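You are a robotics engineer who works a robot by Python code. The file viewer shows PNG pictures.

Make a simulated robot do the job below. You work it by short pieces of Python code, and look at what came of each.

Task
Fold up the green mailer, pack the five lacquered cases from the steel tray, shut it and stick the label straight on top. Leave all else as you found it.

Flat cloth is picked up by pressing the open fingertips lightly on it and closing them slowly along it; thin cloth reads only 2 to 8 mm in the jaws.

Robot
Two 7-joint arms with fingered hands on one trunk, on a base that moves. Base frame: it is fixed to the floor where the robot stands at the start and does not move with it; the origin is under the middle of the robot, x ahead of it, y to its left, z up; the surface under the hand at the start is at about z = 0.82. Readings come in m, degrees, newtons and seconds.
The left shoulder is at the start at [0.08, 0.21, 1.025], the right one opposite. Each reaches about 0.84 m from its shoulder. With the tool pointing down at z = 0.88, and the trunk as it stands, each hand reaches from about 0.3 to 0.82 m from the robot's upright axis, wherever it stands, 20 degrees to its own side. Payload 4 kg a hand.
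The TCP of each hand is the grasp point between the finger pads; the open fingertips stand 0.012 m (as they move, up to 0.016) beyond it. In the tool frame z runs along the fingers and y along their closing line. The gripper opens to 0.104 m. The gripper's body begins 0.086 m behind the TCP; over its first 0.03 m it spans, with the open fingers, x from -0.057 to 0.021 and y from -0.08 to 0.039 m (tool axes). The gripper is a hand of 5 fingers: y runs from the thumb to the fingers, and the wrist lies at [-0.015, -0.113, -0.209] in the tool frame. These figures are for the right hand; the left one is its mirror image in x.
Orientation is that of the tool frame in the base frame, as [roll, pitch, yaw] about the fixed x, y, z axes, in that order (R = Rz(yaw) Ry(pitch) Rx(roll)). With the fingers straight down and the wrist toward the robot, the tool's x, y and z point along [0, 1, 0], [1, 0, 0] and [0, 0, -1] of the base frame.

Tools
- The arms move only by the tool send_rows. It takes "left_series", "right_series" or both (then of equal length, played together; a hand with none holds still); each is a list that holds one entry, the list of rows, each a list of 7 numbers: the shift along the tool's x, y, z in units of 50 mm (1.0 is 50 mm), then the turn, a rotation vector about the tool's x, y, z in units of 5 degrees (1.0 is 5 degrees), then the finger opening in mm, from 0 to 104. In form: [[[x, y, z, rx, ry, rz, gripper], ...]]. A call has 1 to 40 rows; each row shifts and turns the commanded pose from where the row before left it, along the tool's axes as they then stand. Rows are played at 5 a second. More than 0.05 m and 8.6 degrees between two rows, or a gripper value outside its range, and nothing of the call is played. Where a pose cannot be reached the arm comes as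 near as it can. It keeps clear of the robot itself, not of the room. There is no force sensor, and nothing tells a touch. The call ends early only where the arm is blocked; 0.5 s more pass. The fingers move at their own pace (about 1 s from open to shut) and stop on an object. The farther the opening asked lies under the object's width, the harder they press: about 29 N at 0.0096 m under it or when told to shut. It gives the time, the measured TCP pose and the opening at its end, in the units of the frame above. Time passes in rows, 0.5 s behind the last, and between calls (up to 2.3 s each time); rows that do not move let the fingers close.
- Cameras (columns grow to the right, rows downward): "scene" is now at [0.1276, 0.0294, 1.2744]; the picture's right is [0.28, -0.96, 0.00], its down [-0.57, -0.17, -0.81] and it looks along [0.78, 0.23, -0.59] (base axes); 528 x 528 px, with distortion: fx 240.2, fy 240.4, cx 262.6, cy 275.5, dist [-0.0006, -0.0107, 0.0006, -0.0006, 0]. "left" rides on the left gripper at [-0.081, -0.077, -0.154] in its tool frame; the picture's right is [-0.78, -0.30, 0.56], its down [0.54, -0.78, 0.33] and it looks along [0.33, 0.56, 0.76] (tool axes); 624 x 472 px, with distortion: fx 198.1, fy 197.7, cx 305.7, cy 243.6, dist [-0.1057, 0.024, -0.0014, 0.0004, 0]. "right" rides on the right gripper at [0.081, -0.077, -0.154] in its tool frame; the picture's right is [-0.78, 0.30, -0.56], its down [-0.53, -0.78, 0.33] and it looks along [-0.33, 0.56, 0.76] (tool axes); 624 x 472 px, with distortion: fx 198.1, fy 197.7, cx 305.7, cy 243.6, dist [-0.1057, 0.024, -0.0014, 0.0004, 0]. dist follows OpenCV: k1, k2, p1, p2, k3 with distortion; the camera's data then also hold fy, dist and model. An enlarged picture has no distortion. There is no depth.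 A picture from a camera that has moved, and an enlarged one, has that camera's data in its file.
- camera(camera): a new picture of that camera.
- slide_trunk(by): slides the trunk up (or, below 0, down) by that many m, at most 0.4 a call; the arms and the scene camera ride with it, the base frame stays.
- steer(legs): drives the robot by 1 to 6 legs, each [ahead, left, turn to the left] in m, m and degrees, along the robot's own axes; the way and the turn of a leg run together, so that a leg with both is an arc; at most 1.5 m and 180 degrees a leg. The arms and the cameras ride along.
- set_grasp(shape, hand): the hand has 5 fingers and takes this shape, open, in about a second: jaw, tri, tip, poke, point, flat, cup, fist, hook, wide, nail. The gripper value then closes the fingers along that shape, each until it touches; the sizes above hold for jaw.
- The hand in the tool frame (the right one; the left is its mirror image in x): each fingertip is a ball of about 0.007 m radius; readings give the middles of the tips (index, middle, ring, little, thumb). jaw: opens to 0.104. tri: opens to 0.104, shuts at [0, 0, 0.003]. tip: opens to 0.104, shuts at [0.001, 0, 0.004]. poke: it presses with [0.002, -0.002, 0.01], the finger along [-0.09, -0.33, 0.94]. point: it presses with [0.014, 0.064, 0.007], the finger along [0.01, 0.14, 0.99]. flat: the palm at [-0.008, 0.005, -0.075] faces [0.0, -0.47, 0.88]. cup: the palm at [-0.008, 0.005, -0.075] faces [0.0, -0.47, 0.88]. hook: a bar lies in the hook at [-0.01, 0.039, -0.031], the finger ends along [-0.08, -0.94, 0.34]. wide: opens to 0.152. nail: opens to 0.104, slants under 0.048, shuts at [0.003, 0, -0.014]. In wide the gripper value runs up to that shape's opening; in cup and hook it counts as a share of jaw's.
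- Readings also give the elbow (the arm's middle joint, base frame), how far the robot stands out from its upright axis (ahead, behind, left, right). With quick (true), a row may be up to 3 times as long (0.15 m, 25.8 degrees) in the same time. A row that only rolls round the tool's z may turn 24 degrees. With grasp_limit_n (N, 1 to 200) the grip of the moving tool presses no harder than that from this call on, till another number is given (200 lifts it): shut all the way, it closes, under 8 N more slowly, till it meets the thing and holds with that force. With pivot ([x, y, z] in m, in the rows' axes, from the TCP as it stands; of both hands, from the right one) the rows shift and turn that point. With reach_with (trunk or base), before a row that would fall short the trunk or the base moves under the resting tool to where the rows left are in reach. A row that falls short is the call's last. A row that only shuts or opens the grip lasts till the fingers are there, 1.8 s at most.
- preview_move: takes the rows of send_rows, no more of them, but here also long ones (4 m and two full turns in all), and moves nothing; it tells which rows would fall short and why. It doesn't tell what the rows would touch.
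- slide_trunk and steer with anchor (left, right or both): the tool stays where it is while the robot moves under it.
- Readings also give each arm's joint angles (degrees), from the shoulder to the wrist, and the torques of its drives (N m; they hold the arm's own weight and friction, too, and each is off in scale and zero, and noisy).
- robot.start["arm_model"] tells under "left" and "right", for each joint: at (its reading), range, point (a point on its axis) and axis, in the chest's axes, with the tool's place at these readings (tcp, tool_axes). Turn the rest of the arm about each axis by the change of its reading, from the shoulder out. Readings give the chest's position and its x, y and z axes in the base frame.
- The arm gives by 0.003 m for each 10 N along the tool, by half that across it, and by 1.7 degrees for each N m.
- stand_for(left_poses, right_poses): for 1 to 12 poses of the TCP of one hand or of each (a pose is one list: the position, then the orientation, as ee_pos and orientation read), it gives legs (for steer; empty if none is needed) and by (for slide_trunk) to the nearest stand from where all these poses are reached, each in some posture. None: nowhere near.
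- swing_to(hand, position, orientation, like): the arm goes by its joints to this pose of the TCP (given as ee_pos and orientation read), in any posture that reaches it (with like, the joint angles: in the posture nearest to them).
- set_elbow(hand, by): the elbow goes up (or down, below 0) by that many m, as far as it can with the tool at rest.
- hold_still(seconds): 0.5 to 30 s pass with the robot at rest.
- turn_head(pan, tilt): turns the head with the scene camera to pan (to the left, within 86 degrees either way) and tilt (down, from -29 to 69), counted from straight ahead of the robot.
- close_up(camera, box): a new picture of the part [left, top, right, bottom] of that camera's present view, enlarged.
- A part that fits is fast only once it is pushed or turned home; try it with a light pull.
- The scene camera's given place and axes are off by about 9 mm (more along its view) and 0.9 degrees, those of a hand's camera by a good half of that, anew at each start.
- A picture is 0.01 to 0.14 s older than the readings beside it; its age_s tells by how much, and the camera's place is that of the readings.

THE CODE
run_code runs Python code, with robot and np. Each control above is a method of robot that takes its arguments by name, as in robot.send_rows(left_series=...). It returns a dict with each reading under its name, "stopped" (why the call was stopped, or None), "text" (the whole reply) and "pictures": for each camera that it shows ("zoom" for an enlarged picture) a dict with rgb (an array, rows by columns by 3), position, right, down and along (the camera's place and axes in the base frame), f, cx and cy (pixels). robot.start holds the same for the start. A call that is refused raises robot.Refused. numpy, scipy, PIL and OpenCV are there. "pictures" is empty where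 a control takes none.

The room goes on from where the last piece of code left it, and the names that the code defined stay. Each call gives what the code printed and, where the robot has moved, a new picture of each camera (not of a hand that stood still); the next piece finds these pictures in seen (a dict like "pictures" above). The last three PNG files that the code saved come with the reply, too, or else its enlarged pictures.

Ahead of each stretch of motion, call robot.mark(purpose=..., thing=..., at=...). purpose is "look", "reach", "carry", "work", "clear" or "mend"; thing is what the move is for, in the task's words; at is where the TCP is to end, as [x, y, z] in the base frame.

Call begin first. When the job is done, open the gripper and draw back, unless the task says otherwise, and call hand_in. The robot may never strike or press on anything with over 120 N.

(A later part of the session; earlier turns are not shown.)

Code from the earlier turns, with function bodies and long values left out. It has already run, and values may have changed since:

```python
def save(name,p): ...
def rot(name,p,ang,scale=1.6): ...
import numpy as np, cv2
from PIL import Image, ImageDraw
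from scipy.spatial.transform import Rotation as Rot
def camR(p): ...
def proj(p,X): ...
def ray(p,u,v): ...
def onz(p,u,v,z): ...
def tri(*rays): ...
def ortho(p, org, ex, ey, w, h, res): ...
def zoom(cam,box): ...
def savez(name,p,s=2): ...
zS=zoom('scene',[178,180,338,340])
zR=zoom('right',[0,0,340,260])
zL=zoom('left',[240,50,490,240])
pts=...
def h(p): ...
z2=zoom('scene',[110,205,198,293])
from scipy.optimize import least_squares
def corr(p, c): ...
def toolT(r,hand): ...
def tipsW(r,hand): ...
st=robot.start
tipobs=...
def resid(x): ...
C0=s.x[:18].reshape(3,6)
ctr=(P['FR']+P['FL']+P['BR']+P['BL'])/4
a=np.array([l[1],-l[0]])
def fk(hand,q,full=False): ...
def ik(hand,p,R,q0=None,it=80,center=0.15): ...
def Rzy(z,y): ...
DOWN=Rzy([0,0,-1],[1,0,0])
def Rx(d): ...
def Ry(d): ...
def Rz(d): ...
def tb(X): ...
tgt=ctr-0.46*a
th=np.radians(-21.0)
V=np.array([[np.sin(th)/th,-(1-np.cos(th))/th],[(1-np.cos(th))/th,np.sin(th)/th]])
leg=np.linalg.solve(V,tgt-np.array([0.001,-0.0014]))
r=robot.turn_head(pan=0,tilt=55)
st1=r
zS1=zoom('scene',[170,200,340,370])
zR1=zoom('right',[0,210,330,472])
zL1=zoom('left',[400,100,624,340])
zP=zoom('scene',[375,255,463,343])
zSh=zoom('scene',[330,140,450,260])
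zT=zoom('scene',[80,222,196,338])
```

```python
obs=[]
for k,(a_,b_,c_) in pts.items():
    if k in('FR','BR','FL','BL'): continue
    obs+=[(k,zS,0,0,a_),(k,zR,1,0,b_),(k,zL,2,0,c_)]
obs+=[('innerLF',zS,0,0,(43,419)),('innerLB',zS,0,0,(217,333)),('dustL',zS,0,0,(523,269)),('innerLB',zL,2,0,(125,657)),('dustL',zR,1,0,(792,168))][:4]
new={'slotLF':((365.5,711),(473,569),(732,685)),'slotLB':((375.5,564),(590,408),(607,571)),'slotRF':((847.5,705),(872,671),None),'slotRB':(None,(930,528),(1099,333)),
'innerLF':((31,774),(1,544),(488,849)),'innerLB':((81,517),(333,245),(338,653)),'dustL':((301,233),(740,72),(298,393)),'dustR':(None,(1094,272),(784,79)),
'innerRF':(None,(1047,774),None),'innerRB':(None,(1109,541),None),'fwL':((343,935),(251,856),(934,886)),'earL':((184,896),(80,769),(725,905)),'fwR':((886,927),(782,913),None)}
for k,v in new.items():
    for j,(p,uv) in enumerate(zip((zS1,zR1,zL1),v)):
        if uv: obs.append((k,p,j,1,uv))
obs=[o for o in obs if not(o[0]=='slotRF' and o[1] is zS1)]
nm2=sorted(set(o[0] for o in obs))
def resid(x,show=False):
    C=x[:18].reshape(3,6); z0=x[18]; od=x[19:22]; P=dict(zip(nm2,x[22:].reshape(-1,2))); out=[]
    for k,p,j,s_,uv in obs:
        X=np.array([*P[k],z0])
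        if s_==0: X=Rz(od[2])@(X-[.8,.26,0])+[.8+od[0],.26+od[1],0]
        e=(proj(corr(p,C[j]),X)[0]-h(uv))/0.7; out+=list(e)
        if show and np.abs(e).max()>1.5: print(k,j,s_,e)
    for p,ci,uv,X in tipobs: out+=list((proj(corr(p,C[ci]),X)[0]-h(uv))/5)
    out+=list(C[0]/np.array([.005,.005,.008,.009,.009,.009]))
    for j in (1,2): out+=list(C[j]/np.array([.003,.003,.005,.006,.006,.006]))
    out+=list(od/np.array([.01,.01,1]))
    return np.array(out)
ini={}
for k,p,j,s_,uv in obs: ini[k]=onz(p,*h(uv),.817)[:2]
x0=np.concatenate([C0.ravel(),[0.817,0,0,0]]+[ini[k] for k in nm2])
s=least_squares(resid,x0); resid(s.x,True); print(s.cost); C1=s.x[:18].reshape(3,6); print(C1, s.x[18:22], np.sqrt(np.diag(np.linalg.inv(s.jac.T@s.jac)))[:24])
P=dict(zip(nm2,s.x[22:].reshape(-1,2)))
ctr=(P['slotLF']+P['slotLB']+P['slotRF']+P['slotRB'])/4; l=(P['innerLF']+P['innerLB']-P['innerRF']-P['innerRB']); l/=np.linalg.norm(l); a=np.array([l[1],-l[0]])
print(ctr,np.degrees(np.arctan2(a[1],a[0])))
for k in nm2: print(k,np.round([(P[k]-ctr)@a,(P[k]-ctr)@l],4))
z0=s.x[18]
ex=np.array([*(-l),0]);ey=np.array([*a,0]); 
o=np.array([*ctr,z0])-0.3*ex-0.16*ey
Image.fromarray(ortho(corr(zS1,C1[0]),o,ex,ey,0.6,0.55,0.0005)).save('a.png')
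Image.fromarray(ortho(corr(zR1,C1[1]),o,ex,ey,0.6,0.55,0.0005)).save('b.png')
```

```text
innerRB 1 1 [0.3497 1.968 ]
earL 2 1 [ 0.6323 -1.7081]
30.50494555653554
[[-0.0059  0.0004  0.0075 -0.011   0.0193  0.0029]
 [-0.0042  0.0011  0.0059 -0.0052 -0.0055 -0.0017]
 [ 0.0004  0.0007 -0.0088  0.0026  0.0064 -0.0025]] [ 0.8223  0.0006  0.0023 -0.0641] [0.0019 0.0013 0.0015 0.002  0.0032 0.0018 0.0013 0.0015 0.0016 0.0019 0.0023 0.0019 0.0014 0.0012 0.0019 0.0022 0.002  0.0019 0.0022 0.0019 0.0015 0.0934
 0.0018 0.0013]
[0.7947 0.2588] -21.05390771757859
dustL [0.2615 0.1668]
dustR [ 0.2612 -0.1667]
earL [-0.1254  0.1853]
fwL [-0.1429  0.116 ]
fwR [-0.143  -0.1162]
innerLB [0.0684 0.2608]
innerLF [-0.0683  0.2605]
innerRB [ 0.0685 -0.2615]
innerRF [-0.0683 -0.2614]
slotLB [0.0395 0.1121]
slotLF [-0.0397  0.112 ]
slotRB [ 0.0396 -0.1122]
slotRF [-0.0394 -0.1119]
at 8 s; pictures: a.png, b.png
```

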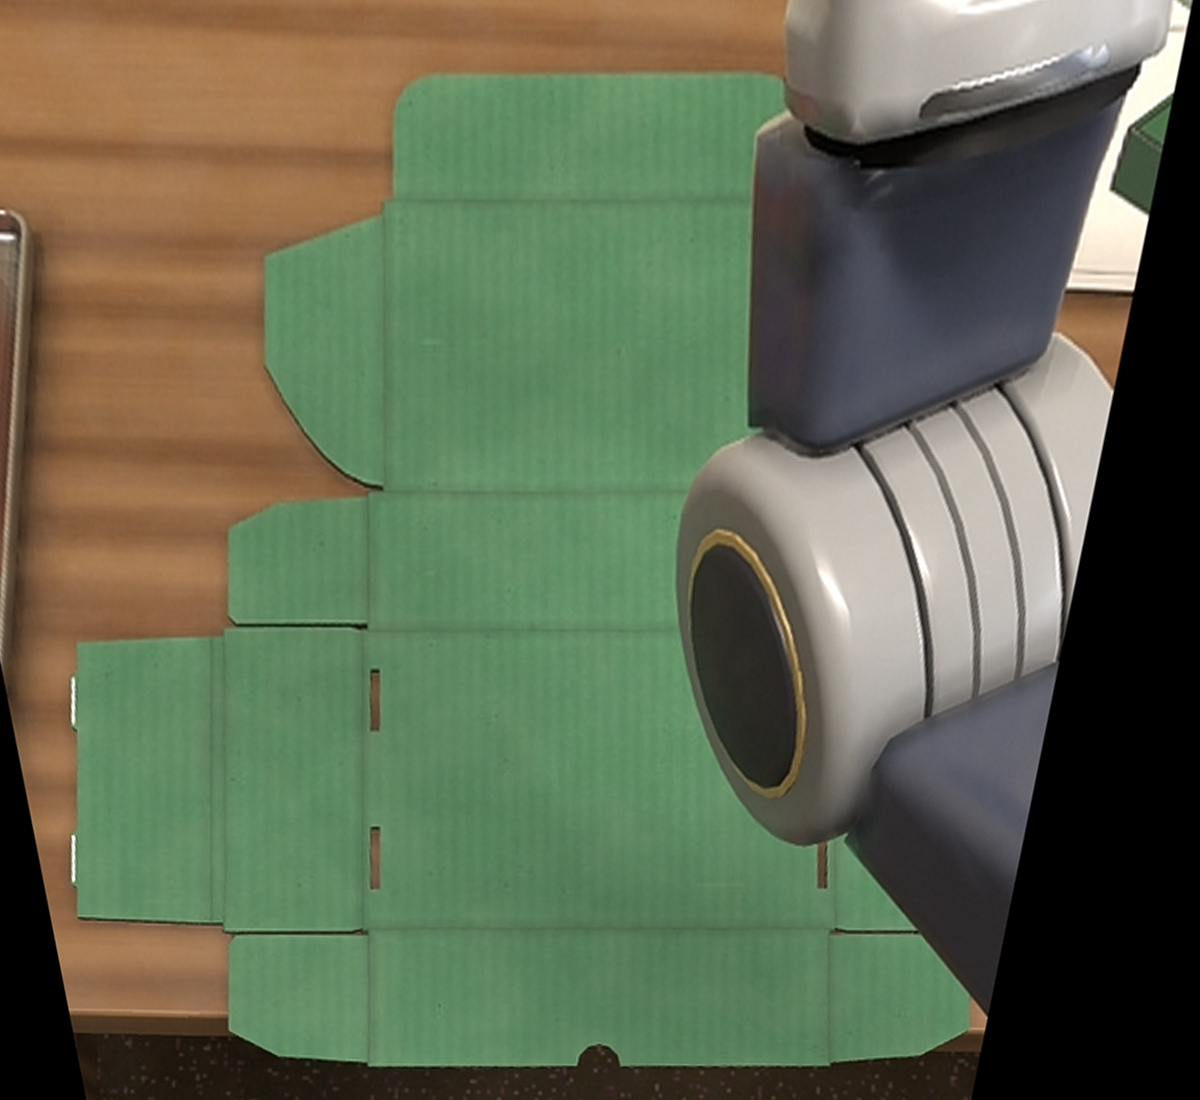

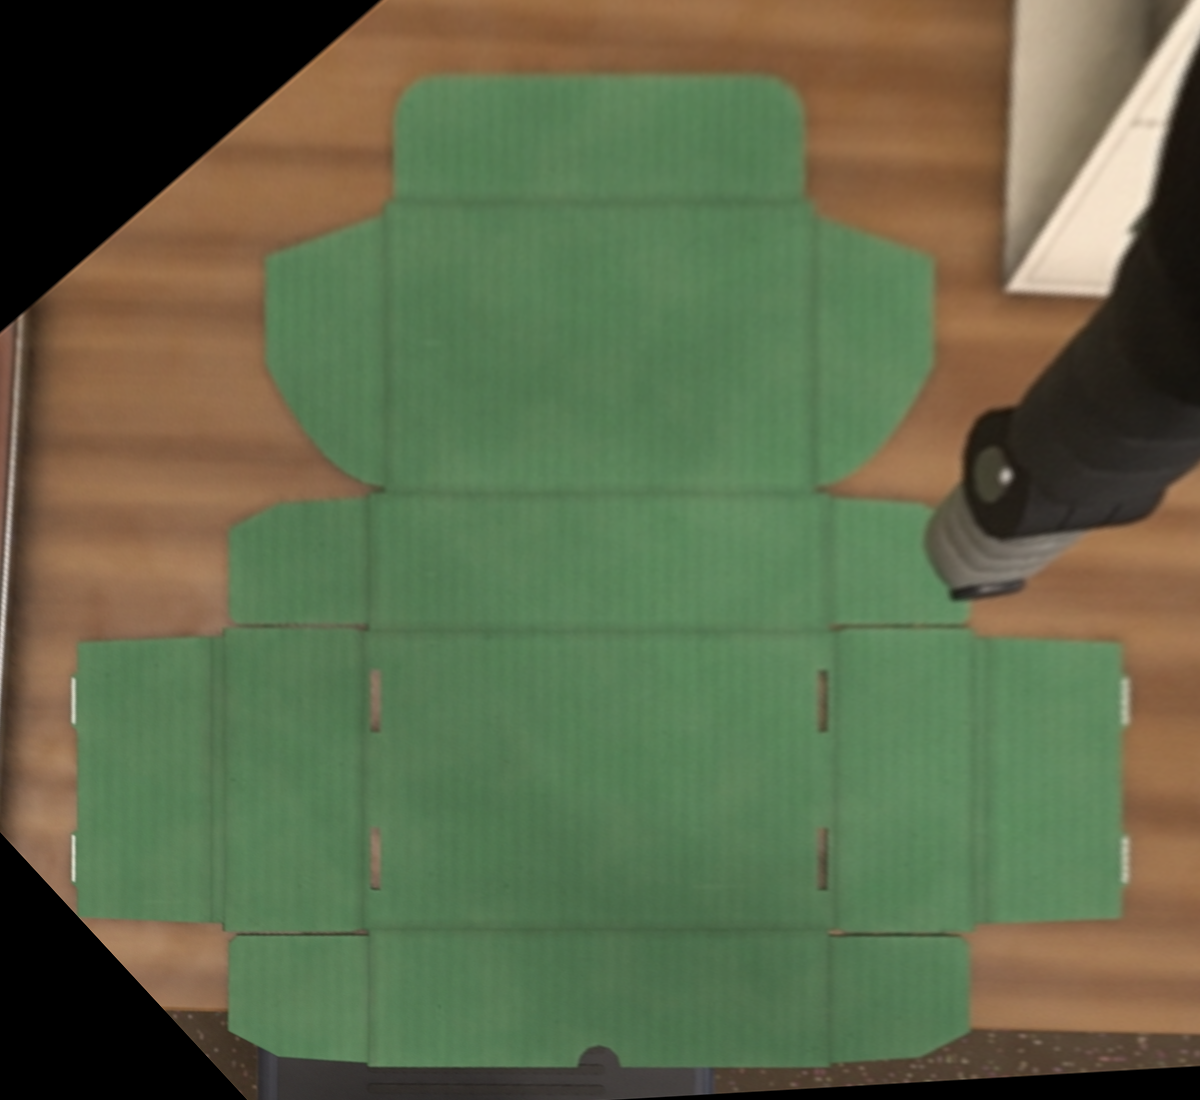

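```python
WO=np.array([*ctr,0.82]); WR=Rz(np.degrees(np.arctan2(a[1],a[0])))
CAL={'scene':C1[0].copy(),'right':C1[1].copy(),'left':C1[2].copy()}
def b2w(X): return (np.asarray(X,float)-WO)@WR
def w2b(X): return np.asarray(X,float)@WR.T+WO
def camW(p,cam):
    q=corr(p,CAL[cam]); q['position']=b2w(q['position'])
    for k in('right','down','along'): q[k]=WR.T@q[k]
    q['cam']=cam; return q
def Z(cam,box,name=None,s=2):
    p=camW(zoom(cam,box),cam)
    if name: savez(name,p,s)
    return p
def meas(r,hand):
    p,R=toolT(r,hand); return b2w(p),WR.T@R
def tips(r,hand):
    p,R=meas(r,hand); return p+np.array(r[hand+'_fingertips'])@R.T
# finger joints of left hand from the first picture
pL,RL=toolT(st,'left'); zc=corr(z2,C1[0])
for nm,uv,xx in [('iPIP',(715,405),-0.015),('iDIP',(762,497),-0.014),('itip',(758,548),-0.006),('iMCP',(590,235),-0.006),('iback',(600,165),-0.006),('tIP',(305,780),0),('tMCP',(300,575),0),('tbase',(315,290),0),('ttip',(308,912),0),('tnail',(275,940),0),('palmlow',(520,300),-0.01),('heel',(100,305),0.0),('dorsal',(300,70),0)]:
    o,d=ray(zc,*h(uv)); o=(o-pL)@RL; d=d@RL; print(nm,(o+d*(xx-o[0])/d[0]).round(3))
zTw=camW(zT,'scene'); zLw=camW(zL1,'left'); zRw=camW(zR1,'right')
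holes={'red':(((437,349),None),((291,632),(107,825))),'yellow':(((550,509),(162,722)),((364,881),(239,928))),'purple':(((718,539),(247,701)),((585,859),(330,877))),'blue':(((705,164),(90,549)),((626,437),(164,677))),'orange':(((842,139),(131,506)),((751,406),(203,635)))}
for k,v in holes.items():
    for a_,b_ in v:
        if b_: print(k,*tri(ray(zTw,*h(a_)),ray(zLw,*h(b_))))
o=np.array([-0.12,0.54,0.02])
Image.fromarray(ortho(zTw,o,[0,-1,0],[1,0,0],0.28,0.44,0.0005)).save('a.png')
print(b2w(st1['chest position']))
```

```text
iPIP [-0.015  0.047 -0.036]
iDIP [-0.014  0.055 -0.013]
itip [-0.006  0.06   0.003]
iMCP [-0.006  0.038 -0.071]
iback [-0.006  0.045 -0.081]
tIP [ 0.    -0.05  -0.017]
tMCP [ 0.    -0.037 -0.047]
tbase [ 0.    -0.017 -0.085]
ttip [ 0.    -0.058  0.003]
tnail [ 0.    -0.066  0.002]
palmlow [-0.01   0.013 -0.071]
heel [ 0.    -0.054 -0.1  ]
dorsal [ 0.    -0.006 -0.116]
red [0.0301 0.46   0.0192] [np.float64(0.0005735430885799202), np.float64(0.0005735430885799626)]
yellow [0.0768 0.3878 0.0209] [np.float64(3.876088892967169e-05), np.float64(3.8760888929581164e-05)]
yellow [-0.0592  0.4076  0.0221] [np.float64(0.0007324599752545305), np.float64(0.000732459975254496)]
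purple [0.0626 0.328  0.0231] [np.float64(0.0003405731200987407), np.float64(0.00034057312009870756)]
purple [-0.0523  0.343   0.0217] [np.float64(0.00023108061837150265), np.float64(0.00023108061837144573)]
blue [0.2316 0.3699 0.0232] [np.float64(0.00023960781341862553), np.float64(0.00023960781341875208)]
blue [0.1057 0.3696 0.0216] [np.float64(0.0004202344788516323), np.float64(0.00042023447885151423)]
orange [0.2471 0.3225 0.0202] [np.float64(0.00029578688821209397), np.float64(0.0002957868882120294)]
orange [0.1192 0.3294 0.0215] [np.float64(4.022760303019571e-05), np.float64(4.022760303013567e-05)]
[-0.4505  0.0254  0.4239]
at 8 s; pictures: a.png
```

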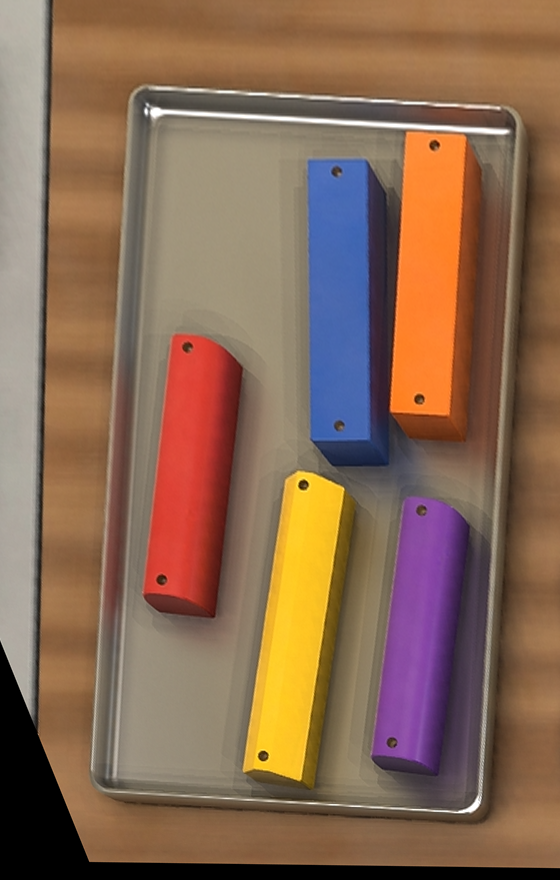

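```python
from scipy.spatial.transform import Slerp
LAST=st1
CMD={hd:[*meas(st1,hd),104.0] for hd in('left','right')}
def A(*v): return np.array(v,float)
def ang(R1,R2): return np.degrees(Rot.from_matrix(R1.T@R2).magnitude())
def rint(R1,R2,t): return R1@Rot.from_rotvec(t*Rot.from_matrix(R1.T@R2).as_rotvec()).as_matrix()
def seg(a_,b_,step=0.04,astep=8.0,n=None):
    if n is None: n=max(1,int(np.ceil(max(np.linalg.norm(b_[0]-a_[0])/step,ang(a_[1],b_[1])/astep)-1e-6)))
    return [(a_[0]+(b_[0]-a_[0])*t,rint(a_[1],b_[1],t),a_[2]+(b_[2]-a_[2])*t) for t in np.arange(1,n+1)/n]
def path(hand,wps,start=None):
    # wps: (p,R,grip[,step[,n]]) ; None keeps the former value
    cur=tuple(start if start is not None else CMD[hand]); out=[]
    for w in wps:
        nx=(np.array(w[0],float) if w[0] is not None else cur[0], w[1] if w[1] is not None else cur[1], w[2] if w[2] is not None else cur[2])
        out+=seg(cur,nx,step=w[3] if len(w)>3 and w[3] else 0.04,n=w[4] if len(w)>4 else None); cur=nx
    return out
def spline(hand,wps,step=0.04,astep=8.0,start=None):
    # flowing path through waypoints (pchip in position, piecewise slerp in turn)
    from scipy.interpolate import PchipInterpolator
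    cur=tuple(start if start is not None else CMD[hand]); K=[cur]
    for w in wps:
        cur=(np.array(w[0],float) if w[0] is not None else cur[0], w[1] if w[1] is not None else cur[1], w[2] if w[2] is not None else cur[2]); K.append(cur)
    d=[max(np.linalg.norm(K[i+1][0]-K[i][0])/step,ang(K[i][1],K[i+1][1])/astep,0.05) for i in range(len(K)-1)]
    T=np.concatenate([[0],np.cumsum(d)]); f=PchipInterpolator(T,np.array([k[0] for k in K])); sl=Slerp(T,Rot.from_matrix([k[1] for k in K]))
    n=int(np.ceil(T[-1]))
    while True:
        ts=np.minimum(np.arange(1,n+1)/n*T[-1],T[-1]); Pp=f(ts)
        if np.linalg.norm(np.diff(np.vstack([K[0][0],Pp]),axis=0),axis=1).max()<=min(0.049,step*1.3): break
        n+=1
    return [(Pp[i],sl(ts[i]).as_matrix(),float(np.interp(ts[i],T,[k[2] for k in K]))) for i in range(n)]
def torows(hand,poses):
    p,R,g=CMD[hand]; rows=[]
    for p2,R2,g2 in poses:
        rows.append([*(R.T@(p2-p)/0.05),*(np.degrees(Rot.from_matrix(R.T@R2).as_rotvec())/5),float(np.clip(g2,0,152))]); p,R=p2,R2
    return [[float(v) for v in r_] for r_ in rows]
def padto(hand,P_,n):
    P_=list(P_) if P_ else [tuple(CMD[hand])]
    return P_+[P_[-1]]*(n-len(P_))
def eul(R): return Rot.from_matrix(R).as_euler('xyz',degrees=True).round(1)
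def report(r,hands=('left','right')):
    for hd in hands:
        p,R=meas(r,hd); c=CMD[hd]
        print(hd,'p',p.round(4),'err mm',((p-c[0])*1000).round(1),'rot',np.degrees(Rot.from_matrix(R@c[1].T).as_rotvec()).round(1),'gap',r[hd+'_finger_gap'],'q',np.round(r[hd+'_joint angles']),'tq',r[hd+'_joint torques'])
def prev(L=None,R=None):
    n=max(len(L or []),len(R or [])); kw={}
    for hd,P_ in(('left',L),('right',R)):
        if P_:
            P_=padto(hd,P_,n)
            if n>40: P_=[P_[int(round(i))] for i in np.linspace(0,n-1,40)]
            kw[hd+'_series']=[torows(hd,P_)]
    print(robot.preview_move(**kw)['text'])
def go(L=None,R=None,quiet=False,**extra):
    global LAST
    n=max(len(L or []),len(R or [])); PP={hd:padto(hd,P_,n) for hd,P_ in(('left',L),('right',R)) if P_}
    for i in range(0,n,40):
        kw={hd+'_series':[torows(hd,P_[i:i+40])] for hd,P_ in PP.items()}
        r=robot.send_rows(**kw,**extra); LAST=r
        if r['stopped']:
            print('STOPPED',r['stopped']); print(r['text'][:600])
            for hd in PP: CMD[hd]=[*meas(r,hd),PP[hd][i:i+40][-1][2]]
            report(r,PP); raise RuntimeError('stopped')
        for hd,P_ in PP.items(): CMD[hd]=list(P_[i:i+40][-1])
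    if not quiet: report(r,PP)
    return r
def sync(hand,k=1.0):
    p,R=meas(LAST,hand); c=CMD[hand]; CMD[hand]=[c[0]+k*(p-c[0]),rint(c[1],R,k),c[2]]
def mark(purpose,thing,at): robot.mark(purpose=purpose,thing=thing,at=[float(v) for v in w2b(at)])
def shape(hand,s):
    global LAST
    LAST=robot.set_grasp(shape=s,hand=hand); CMD[hand][2]=152.0 if s=='wide' else 104.0
    print(hand,s,LAST[hand+'_finger_gap'],LAST[hand+'_fingertips']); return LAST
def ORI(yaw=0,pitch=0,roll=0):
    # yaw: heading of tool y; pitch: fingers swung forward (toward tool y); roll about the heading
    return Rz(yaw)@Rx(roll)@Ry(-pitch)@DOWN
print(CMD)
RLh=ORI(-70); Lp=spline('left',[(A(0.0,0.10,0.035),RLh,80)])
RR=ORI(20,35); Rp=spline('right',[(A(-0.08,-0.08,0.16),ORI(12,18),70),(A(-0.16,-0.06,0.03),RR,45)])
print(len(Lp),len(Rp)); prev(Lp,Rp)
```

```text
{'left': [array([0.0199, 0.3809, 0.3901]), array([[ 0.006 ,  1.    , -0.    ],
       [ 1.    , -0.006 , -0.0017],
       [-0.0017, -0.    , -1.    ]]), 104.0], 'right': [array([0.1368, 0.0051, 0.3607]), array([[ 0.006 ,  1.    , -0.0018],
       [ 1.    , -0.006 , -0.0052],
       [-0.0052, -0.0017, -1.    ]]), 104.0]}
12 12
every row is in reach
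left fingertips at the last pose, as now bent (base frame): [[0.822, 0.294, 0.854], [0.839, 0.292, 0.853], [0.856, 0.291, 0.856], [0.871, 0.294, 0.875], [0.83, 0.41, 0.855]]
right fingertips at the last pose, as now bent (base frame): [[0.673, 0.264, 0.881], [0.674, 0.247, 0.881], [0.671, 0.23, 0.884], [0.659, 0.215, 0.898], [0.577, 0.26, 0.814]]
at 8 s; pictures: scene
```

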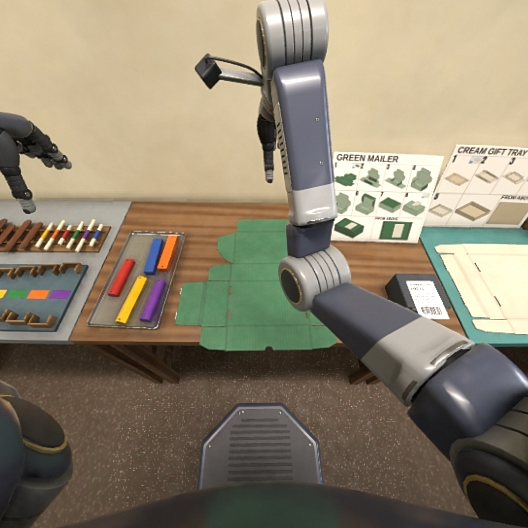

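```python
mark('reach','green mailer',A(-0.16,-0.06,0.03))
shape('right','nail')
Rp=spline('right',[(A(-0.08,-0.08,0.16),ORI(12,18),70),(A(-0.16,-0.06,0.03),RR,42)])
r=go(Lp,Rp)
for hd in('left','right'): print(r[hd+'_fingertips'],'\n',tips(r,hd))
print(r['text'])
Z('scene',[190,250,360,420],'a.png')
Z('right',[230,170,400,370],'b.png')
```

```text
right nail 0.1028 [[0.0013, 0.0577, 0.0033], [-0.0088, -0.0025, -0.0428], [-0.0253, -0.0078, -0.05], [-0.0366, -0.01, -0.0548], [-0.0005, -0.0592, 0.0019]]
left p [-0.0021  0.0988  0.035 ] err mm [-2.1 -1.2  0. ] rot [0.2 0.1 0.1] gap 0.0798 q [ 49.  39. -79.  92.  61. -68. -39.] tq [0.2, 8.36, 2.93, 2.86, 0.42, 0.49, -0.09]
right p [-0.1595 -0.0615  0.0287] err mm [ 0.5 -1.5 -1.3] rot [ 0.1 -0.1  0.1] gap 0.0434 q [ -8. -52.  -8. 114. -31.  10.  22.] tq [0.84, -1.94, 1.39, 6.97, -0.03, 0.96, -0.02]
[[-0.0056, 0.0478, 0.0039], [0.0106, 0.0467, 0.0042], [0.027, 0.0483, 0.0002], [0.0431, 0.0486, -0.0147], [-0.0004, -0.0475, 0.0034]] 
 [[ 0.009   0.052   0.0309]
 [ 0.0238  0.0586  0.0306]
 [ 0.0398  0.0627  0.0346]
 [ 0.0551  0.0679  0.0495]
 [-0.0188  0.1433  0.0318]]
[[0.001, 0.0276, -0.0138], [-0.0088, -0.0032, -0.0468], [-0.0249, -0.007, -0.0547], [-0.0373, -0.0082, -0.0625], [0.0017, -0.0289, -0.015]] 
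 [[-0.1461 -0.0556  0.0559]
 [-0.1842 -0.08    0.0651]
 [-0.1859 -0.0977  0.0694]
 [-0.1868 -0.1113  0.0751]
 [-0.1904 -0.071   0.0244]]
time: 12.9
left_ee_pos: [0.8282, 0.3518, 0.855]
left_orientation: [-179.8, 0.0, -1.0]
left_finger_gap: 0.0798
left_shape: jaw
left_fingertips: [[-0.0056, 0.0478, 0.0039], [0.0106, 0.0467, 0.0042], [0.027, 0.0483, 0.0002], [0.0431, 0.0486, -0.0147], [-0.0004, -0.0475, 0.0034]]
left_joint angles: [49.0, 39.0, -79.4, 91.5, 60.8, -68.3, -38.8]
left_joint torques: [0.2, 8.36, 2.93, 2.86, 0.42, 0.49, -0.09]
left_elbow: [0.6867, 0.7137, 1.0071]
right_ee_pos: [0.6237, 0.2587, 0.8487]
right_orientation: [144.9, -0.1, 89.0]
right_finger_gap: 0.0434
right_shape: nail
right_fingertips: [[0.001, 0.0276, -0.0138], [-0.0088, -0.0032, -0.0468], [-0.0249, -0.007, -0.0547], [-0.0373, -0.0082, -0.0625], [0.0017, -0.0289, -0.015]]
right_joint angles: [-7.7, -51.6, -8.3, 114.0, -31.2, 10.0, 22.5]
right_joint torques: [0.84, -1.94, 1.39, 6.97, -0.03, 0.96, -0.02]
right_elbow: [0.1376, 0.2744, 1.0734]
left joints allow a turn about the tool's z of: [150.0, -130.0]
right joints allow a turn about the tool's z of: [20.0, -70.0]
trunk travel left (down, up): [-0.619, 0.221]
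robot x, y, heading: [0.3819, 0.4464, -21.5]
stands out: [0.518, 0.27, 0.439, 0.302]
chest position: [0.3795, 0.4439, 1.2448]
chest axes: [[0.9312, -0.3644, -0.0011], [0.3644, 0.9312, -0.0002], [0.0011, -0.0002, 1.0]]
head pan, tilt: [0.0, 55.0]
at 13 s; pictures: scene, right, left, a.png, b.png
```

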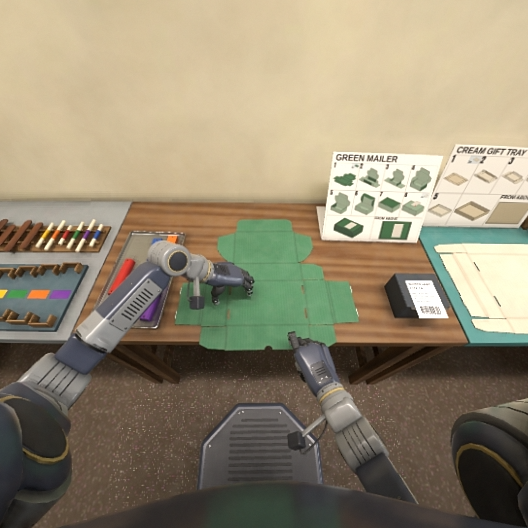

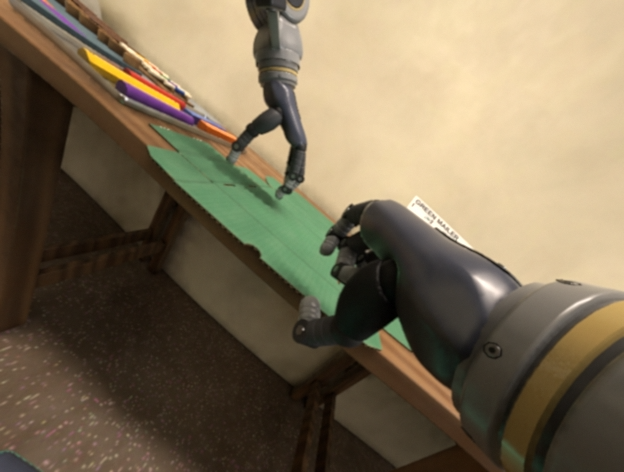

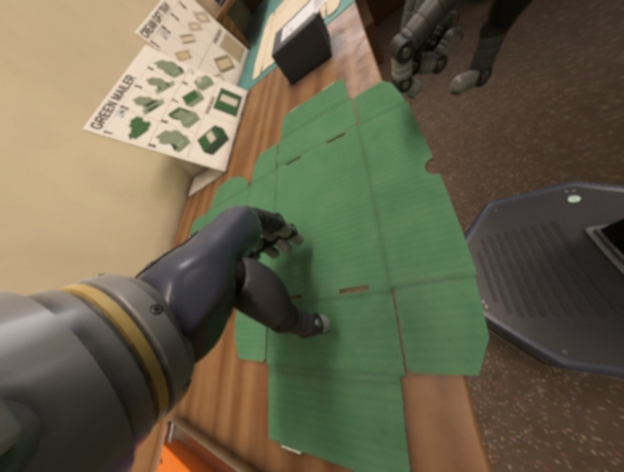

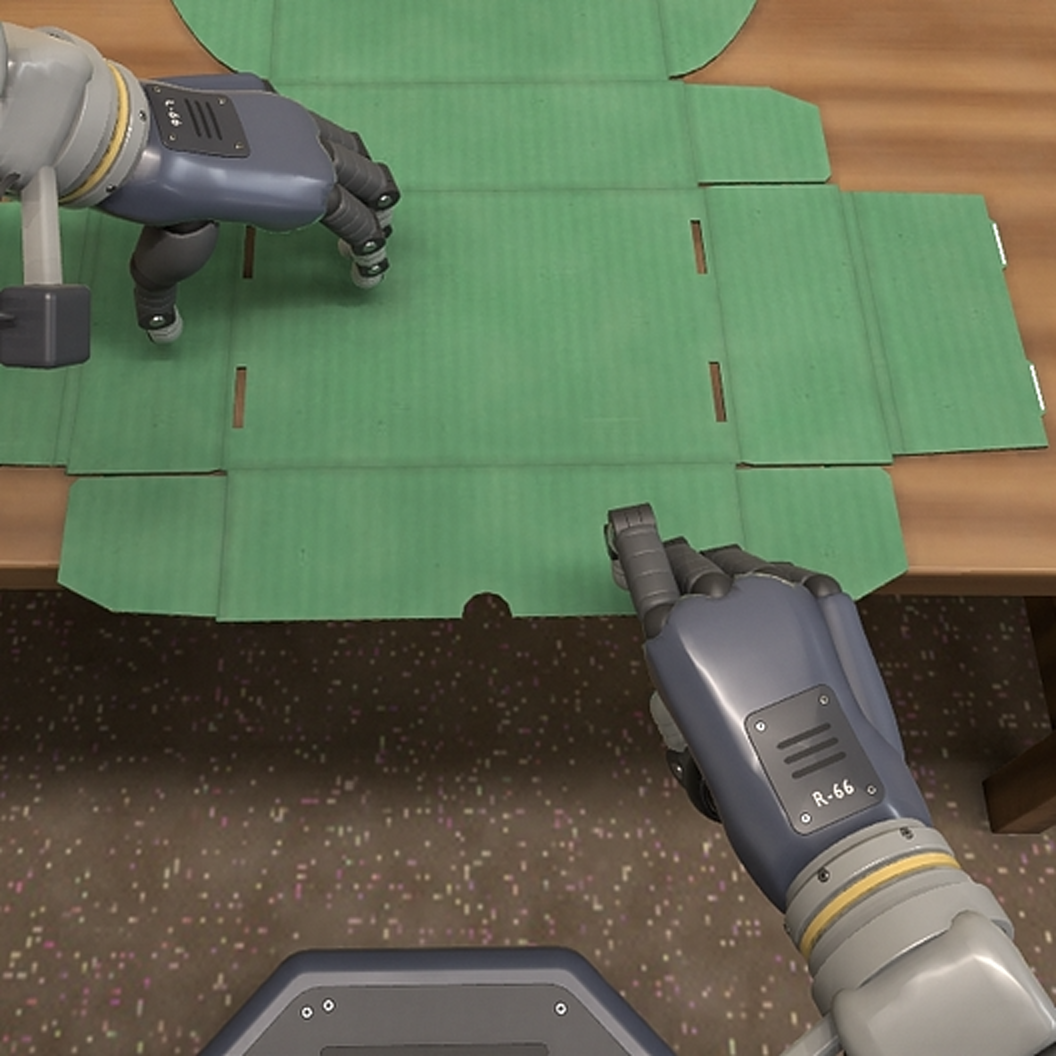

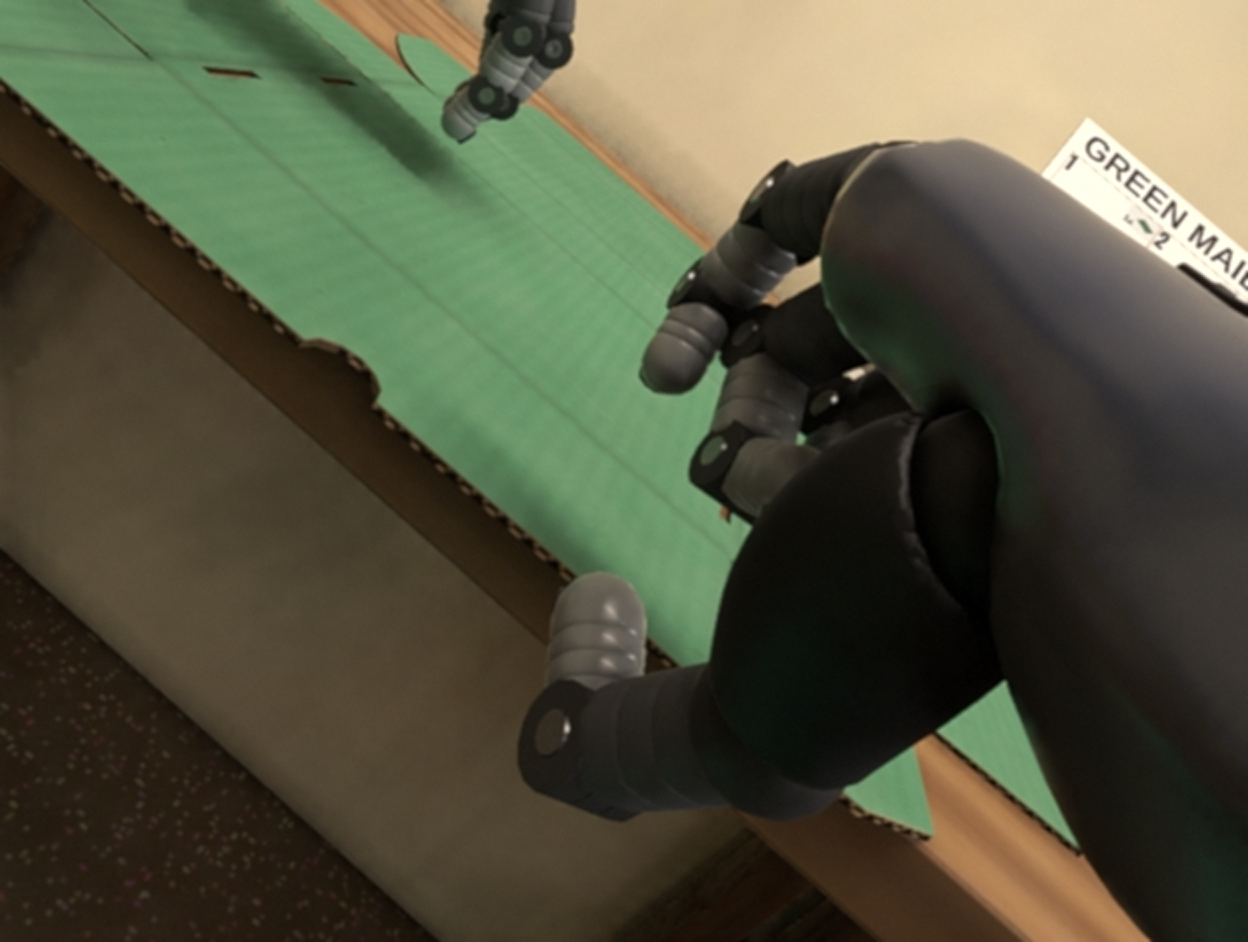

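```python
zr=Z('right',[230,170,400,370]); zl=Z('left',[380,0,520,105],'a.png')
def intool(p,uv,hand,xx,r=None):
    pp,RR_=meas(r or LAST,hand); o,d=ray(p,*h(uv)); o=(o-pp)@RR_; d=d@RR_; return (o+d*(xx-o[0])/d[0])
def projt(p,hand,X,r=None):
    pp,RR_=meas(r or LAST,hand); return (proj(p,pp+np.atleast_2d(X)@RR_.T)*2+.5).round()
print(projt(zr,'right',np.array(LAST['right_fingertips'])))
print(projt(zr,'left',np.array(LAST['left_fingertips'])))
for nm,uv,xx in [('ttip',(599,615),0.0017),('tIP',(575,750),0.001),('tMCP',(780,740),0),('itip',(670,363),0.001),('iDIP',(685,287),0.009),('iPIP',(765,187),0.012),('mPIP',(745,338),0.0),('mDIP',(714,452),-0.001),('rPIP',(823,403),-0.017)]:
    print(nm,intool(zr,uv,'right',xx).round(4))
print(projt(zl,'right',np.array(LAST['right_fingertips'])))
print(proj(zr,[[-0.143,0.0105,0.0023],[-0.143,-0.0105,0.0023],[-0.0395,0.112,0.0023],[0.0395,0.112,0.0023]])*2+.5)
```

```text
[[675. 367.]
 [801. 486.]
 [902. 544.]
 [993. 579.]
 [599. 623.]]
[[460. 122.]
 [459. 111.]
 [470.  97.]
 [492.  62.]
 [240. -48.]]
ttip [ 0.0017 -0.0273 -0.0143]
tIP [ 0.001  -0.0497 -0.018 ]
tMCP [ 0.     -0.0469 -0.0609]
itip [ 0.001   0.0297 -0.0113]
iDIP [ 0.009   0.0404 -0.0216]
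iPIP [ 0.012   0.0526 -0.0447]
mPIP [ 0.      0.0278 -0.0338]
mDIP [-0.001   0.0031 -0.0317]
rPIP [-0.017   0.0211 -0.0395]
[[320. 765.]
 [661. 309.]
 [626. 176.]
 [597.  51.]
 [720. 710.]]
[[309.0114 341.2616]
 [377.7865 400.3826]
 [232.2593  74.3957]
 [338.1591  82.6941]]
at 13 s; pictures: a.png
```

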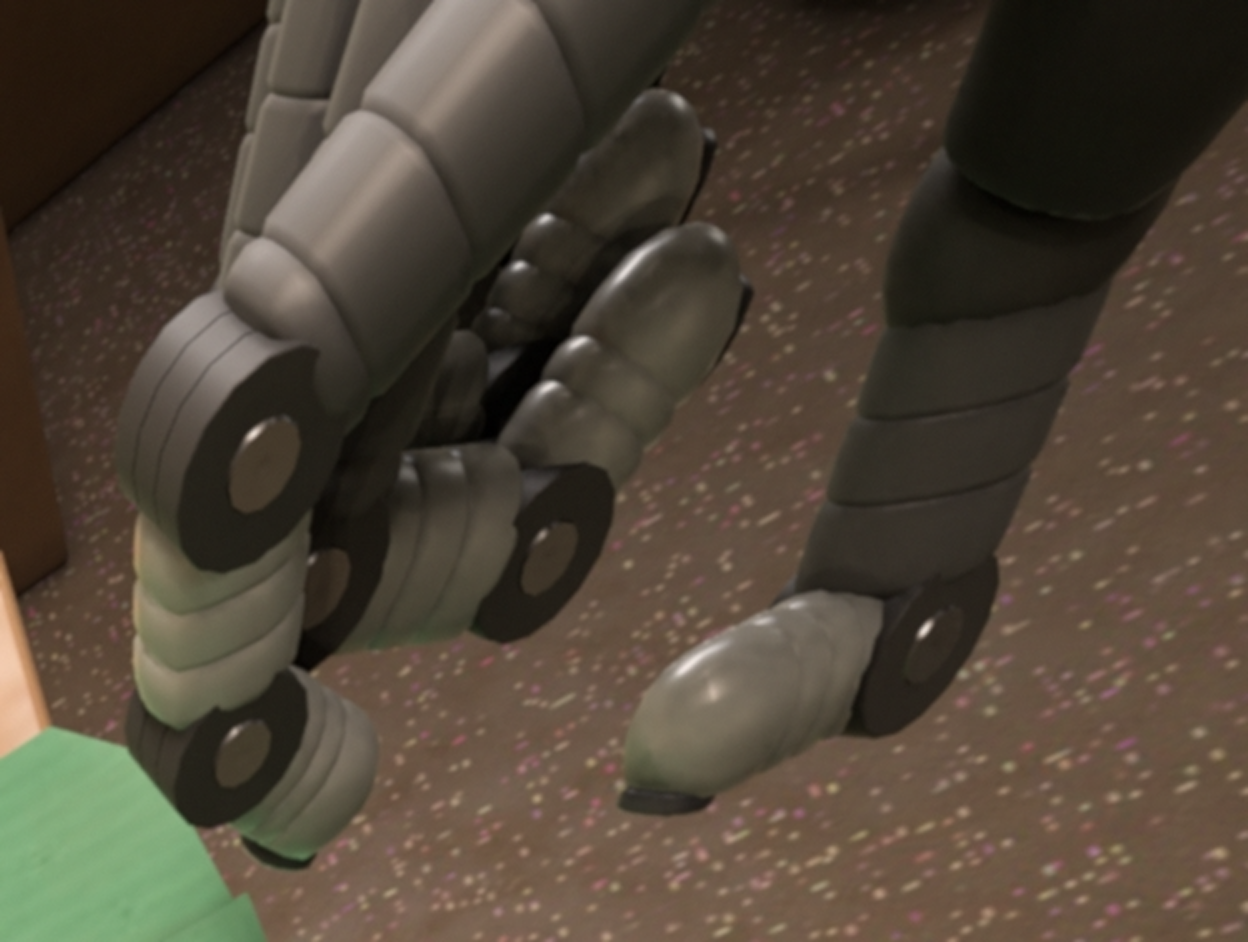

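```python
for nm,u1,u2 in [('tIP',(552,735),(933,643)),('iDIP',(685,285),(243,752)),('iPIP',(765,185),(265,465)),('mDIP',(714,452),(549,558)),('ttip',(599,618),(700,722)),('itip',(670,363),(305,795))]:
    X,e=tri(ray(zr,*h(u1)),ray(zl,*h(u2))); pp,RR_=meas(LAST,'right'); print(nm,((X-pp)@RR_).round(4),np.round(e,4))
CALOBS=[(zr,'right',(599,618),tips(LAST,'right')[4]),(zr,'right',(670,363),tips(LAST,'right')[0]),(zl,'left',(700,722),tips(LAST,'right')[4]),(zl,'left',(305,795),tips(LAST,'right')[0]),(zr,'right',(459,123),tips(LAST,'left')[0])]
sync('left',0.8); sync('right',0.8)
TH=np.array(LAST['right_fingertips'][4])
def at(X,R,off): return np.asarray(X,float)-R@np.asarray(off,float)
mark('reach','green mailer front wall',at(A(-0.135,-0.06,-0.012),RR,TH))
Lp=path('left',[(A(-0.002,0.099,0.018),RLh,80,0.01),(A(-0.002,0.099,0.0115),None,None,0.003)])
Rp=spline('right',[(at(A(-0.165,-0.065,-0.011),RR,TH),RR,42),(at(A(-0.135,-0.06,-0.013),RR,TH),RR,42)],step=0.015)
r=go(Lp,Rp)
for hd in('left','right'): print(r[hd+'_fingertips'],'\n',tips(r,hd))
Z('left',[380,0,520,105],'a.png')
Z('right',[230,170,400,370],'b.png')
```

```text
tIP [ 0.0075 -0.0498 -0.0209] [0. 0.]
iDIP [ 0.007   0.0444 -0.0176] [0.0001 0.0001]
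iPIP [ 0.0103  0.0567 -0.041 ] [0.0008 0.0008]
mDIP [-0.0022  0.0042 -0.0296] [0.0003 0.0003]
ttip [ 0.0011 -0.0276 -0.0138] [0.0001 0.0001]
itip [ 0.0016  0.0291 -0.0116] [0.0004 0.0004]
left p [-0.0022  0.0979  0.0145] err mm [-0.2 -1.1  3. ] rot [-0.4  0.1  0.1] gap 0.0795 q [ 50.  37. -81.  89.  61. -65. -42.] tq [0.3, 6.57, 1.51, 2.78, 0.08, 0.32, -0.06]
right p [-0.1044 -0.0502 -0.0092] err mm [-0.3  0.4 -0.5] rot [ 0.2 -0.  -0. ] gap 0.0434 q [-10. -37.  -8. 104. -30.   6.  24.] tq [1.69, 0.79, 1.08, 6.92, -0.1, 1.13, -0.13]
[[-0.0056, 0.0478, 0.0039], [0.0112, 0.0462, 0.0031], [0.027, 0.0483, 0.0002], [0.0431, 0.0486, -0.0147], [-0.0004, -0.0475, 0.0034]] 
 [[ 0.009   0.051   0.011 ]
 [ 0.0242  0.0583  0.0117]
 [ 0.0398  0.0617  0.0145]
 [ 0.055   0.0671  0.0294]
 [-0.0188  0.1423  0.0108]]
[[0.001, 0.0276, -0.0138], [-0.0088, -0.0032, -0.0468], [-0.0249, -0.007, -0.0547], [-0.0373, -0.0082, -0.0625], [0.0017, -0.0289, -0.015]] 
 [[-0.091  -0.0443  0.018 ]
 [-0.1291 -0.0686  0.0272]
 [-0.1308 -0.0864  0.0314]
 [-0.1317 -0.0999  0.0371]
 [-0.1353 -0.0596 -0.0135]]
at 14 s; pictures: scene, right, left, a.png, b.png
```

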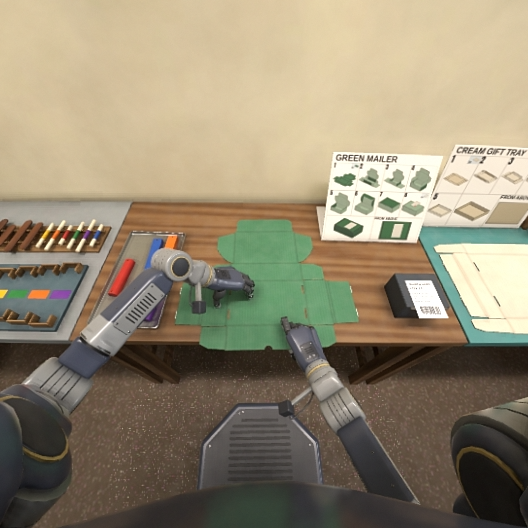

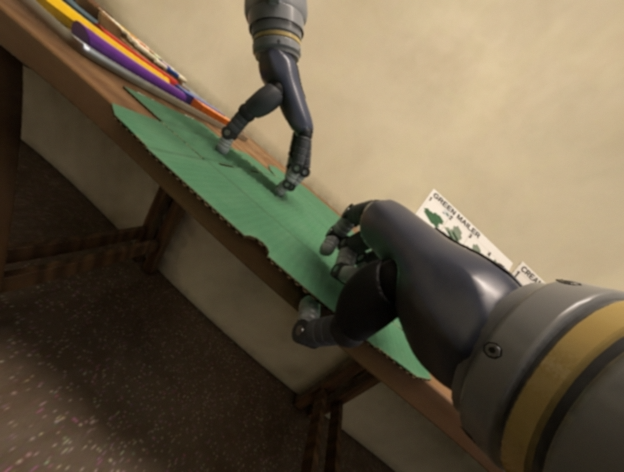

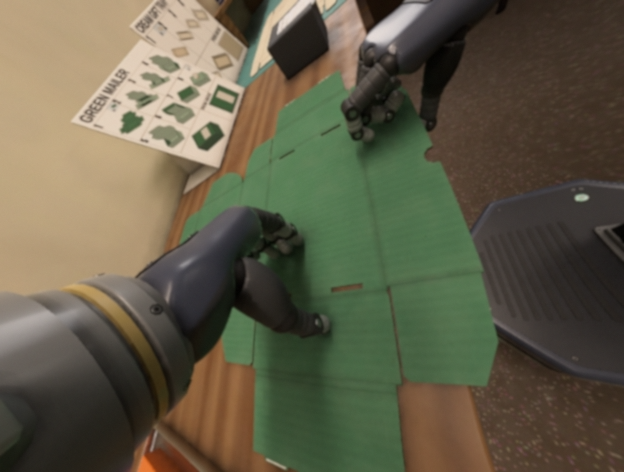

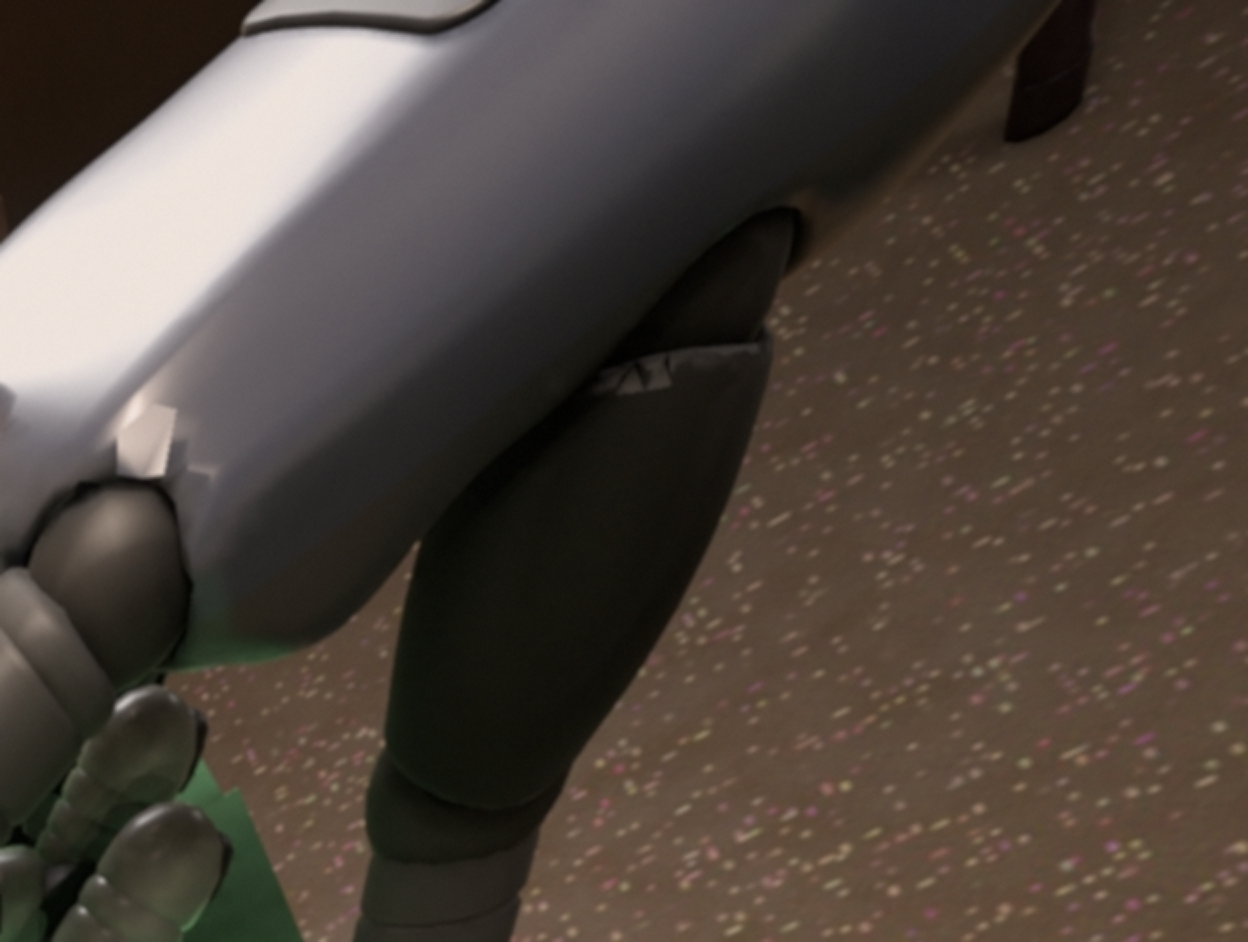

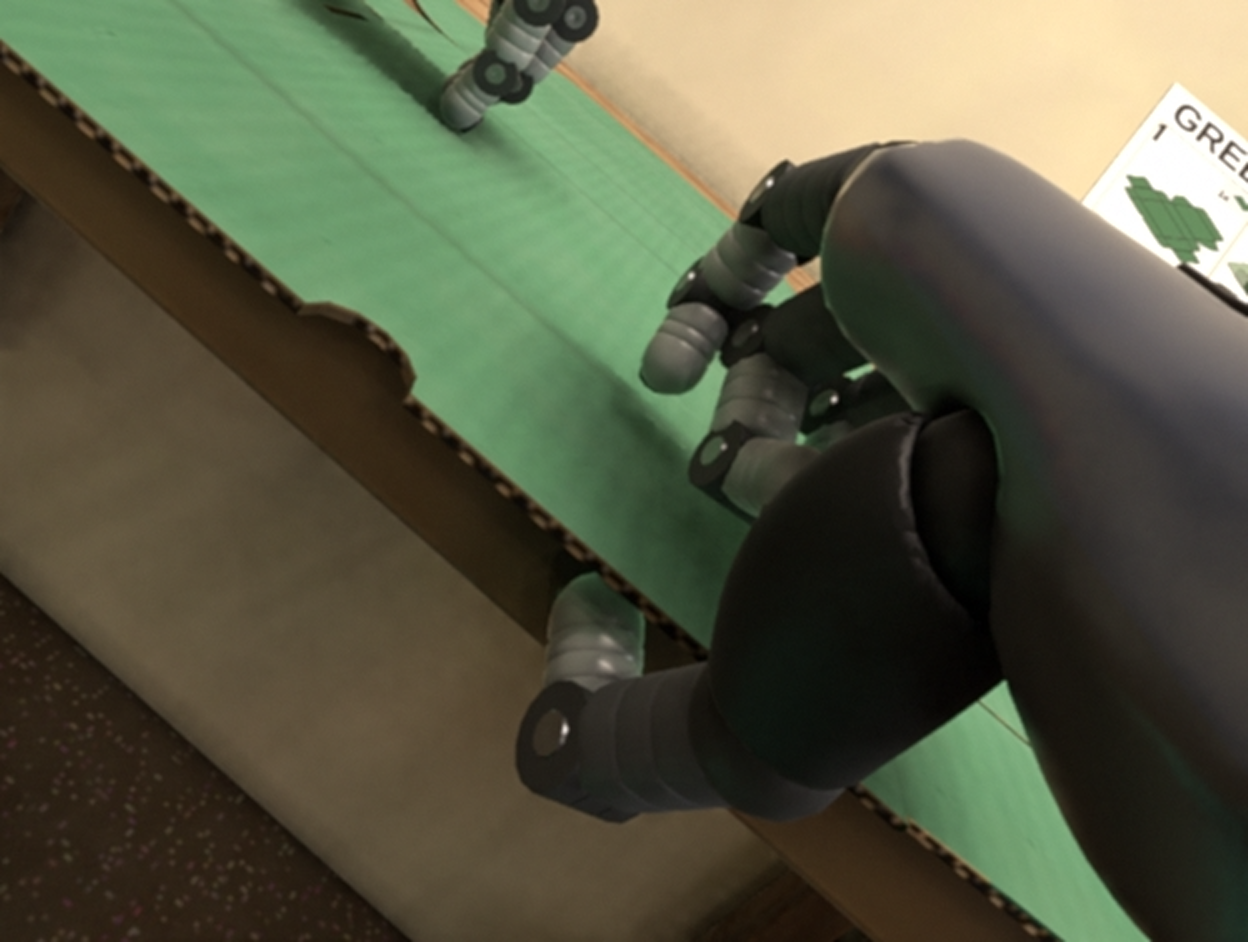

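```python
def fwpt(th,y,s=0.059,off=0.0083):
    t=np.radians(th); return A(-0.0747-s*np.cos(t)-off*np.sin(t),y,0.002+s*np.sin(t)-off*np.cos(t))
mark('work','green mailer front wall',at(fwpt(112,-0.06),RR,TH))
Rp=[(at(fwpt(t,-0.06,0.0595-0.002*t/112),RR,TH),RR,42) for t in np.linspace(2,112,12)]
r=go(None,Rp)
zA=Z('scene',[190,250,360,420],'a.png')
Rp=[(at(fwpt(t,-0.06,0.0575),RR,TH),RR,42) for t in (100,85,70)]
r=go(None,Rp)
zB=Z('scene',[190,250,360,420],'b.png')
zC=Z('left',[280,40,520,400],'c.png')
```

```text
right p [-0.0294 -0.0522  0.063 ] err mm [ 0.6 -1.7  0.3] rot [ 0.1 -0.1  0.1] gap 0.0421 q [-38. -26.  12. 113. -15. -17.  22.] tq [0.32, 2.74, 2.18, 7.2, -0.23, 1.05, -0.06]
right p [-0.0702 -0.0503  0.0559] err mm [ 1.1  0.3 -1.6] rot [ 0.1 -0.1  0.1] gap 0.0421 q [-26. -33.   1. 115. -24. -11.  25.] tq [0.23, 1.74, 2.14, 7.09, -0.12, 0.87, 0.0]
at 19 s; pictures: scene, right, a.png, b.png, c.png
```

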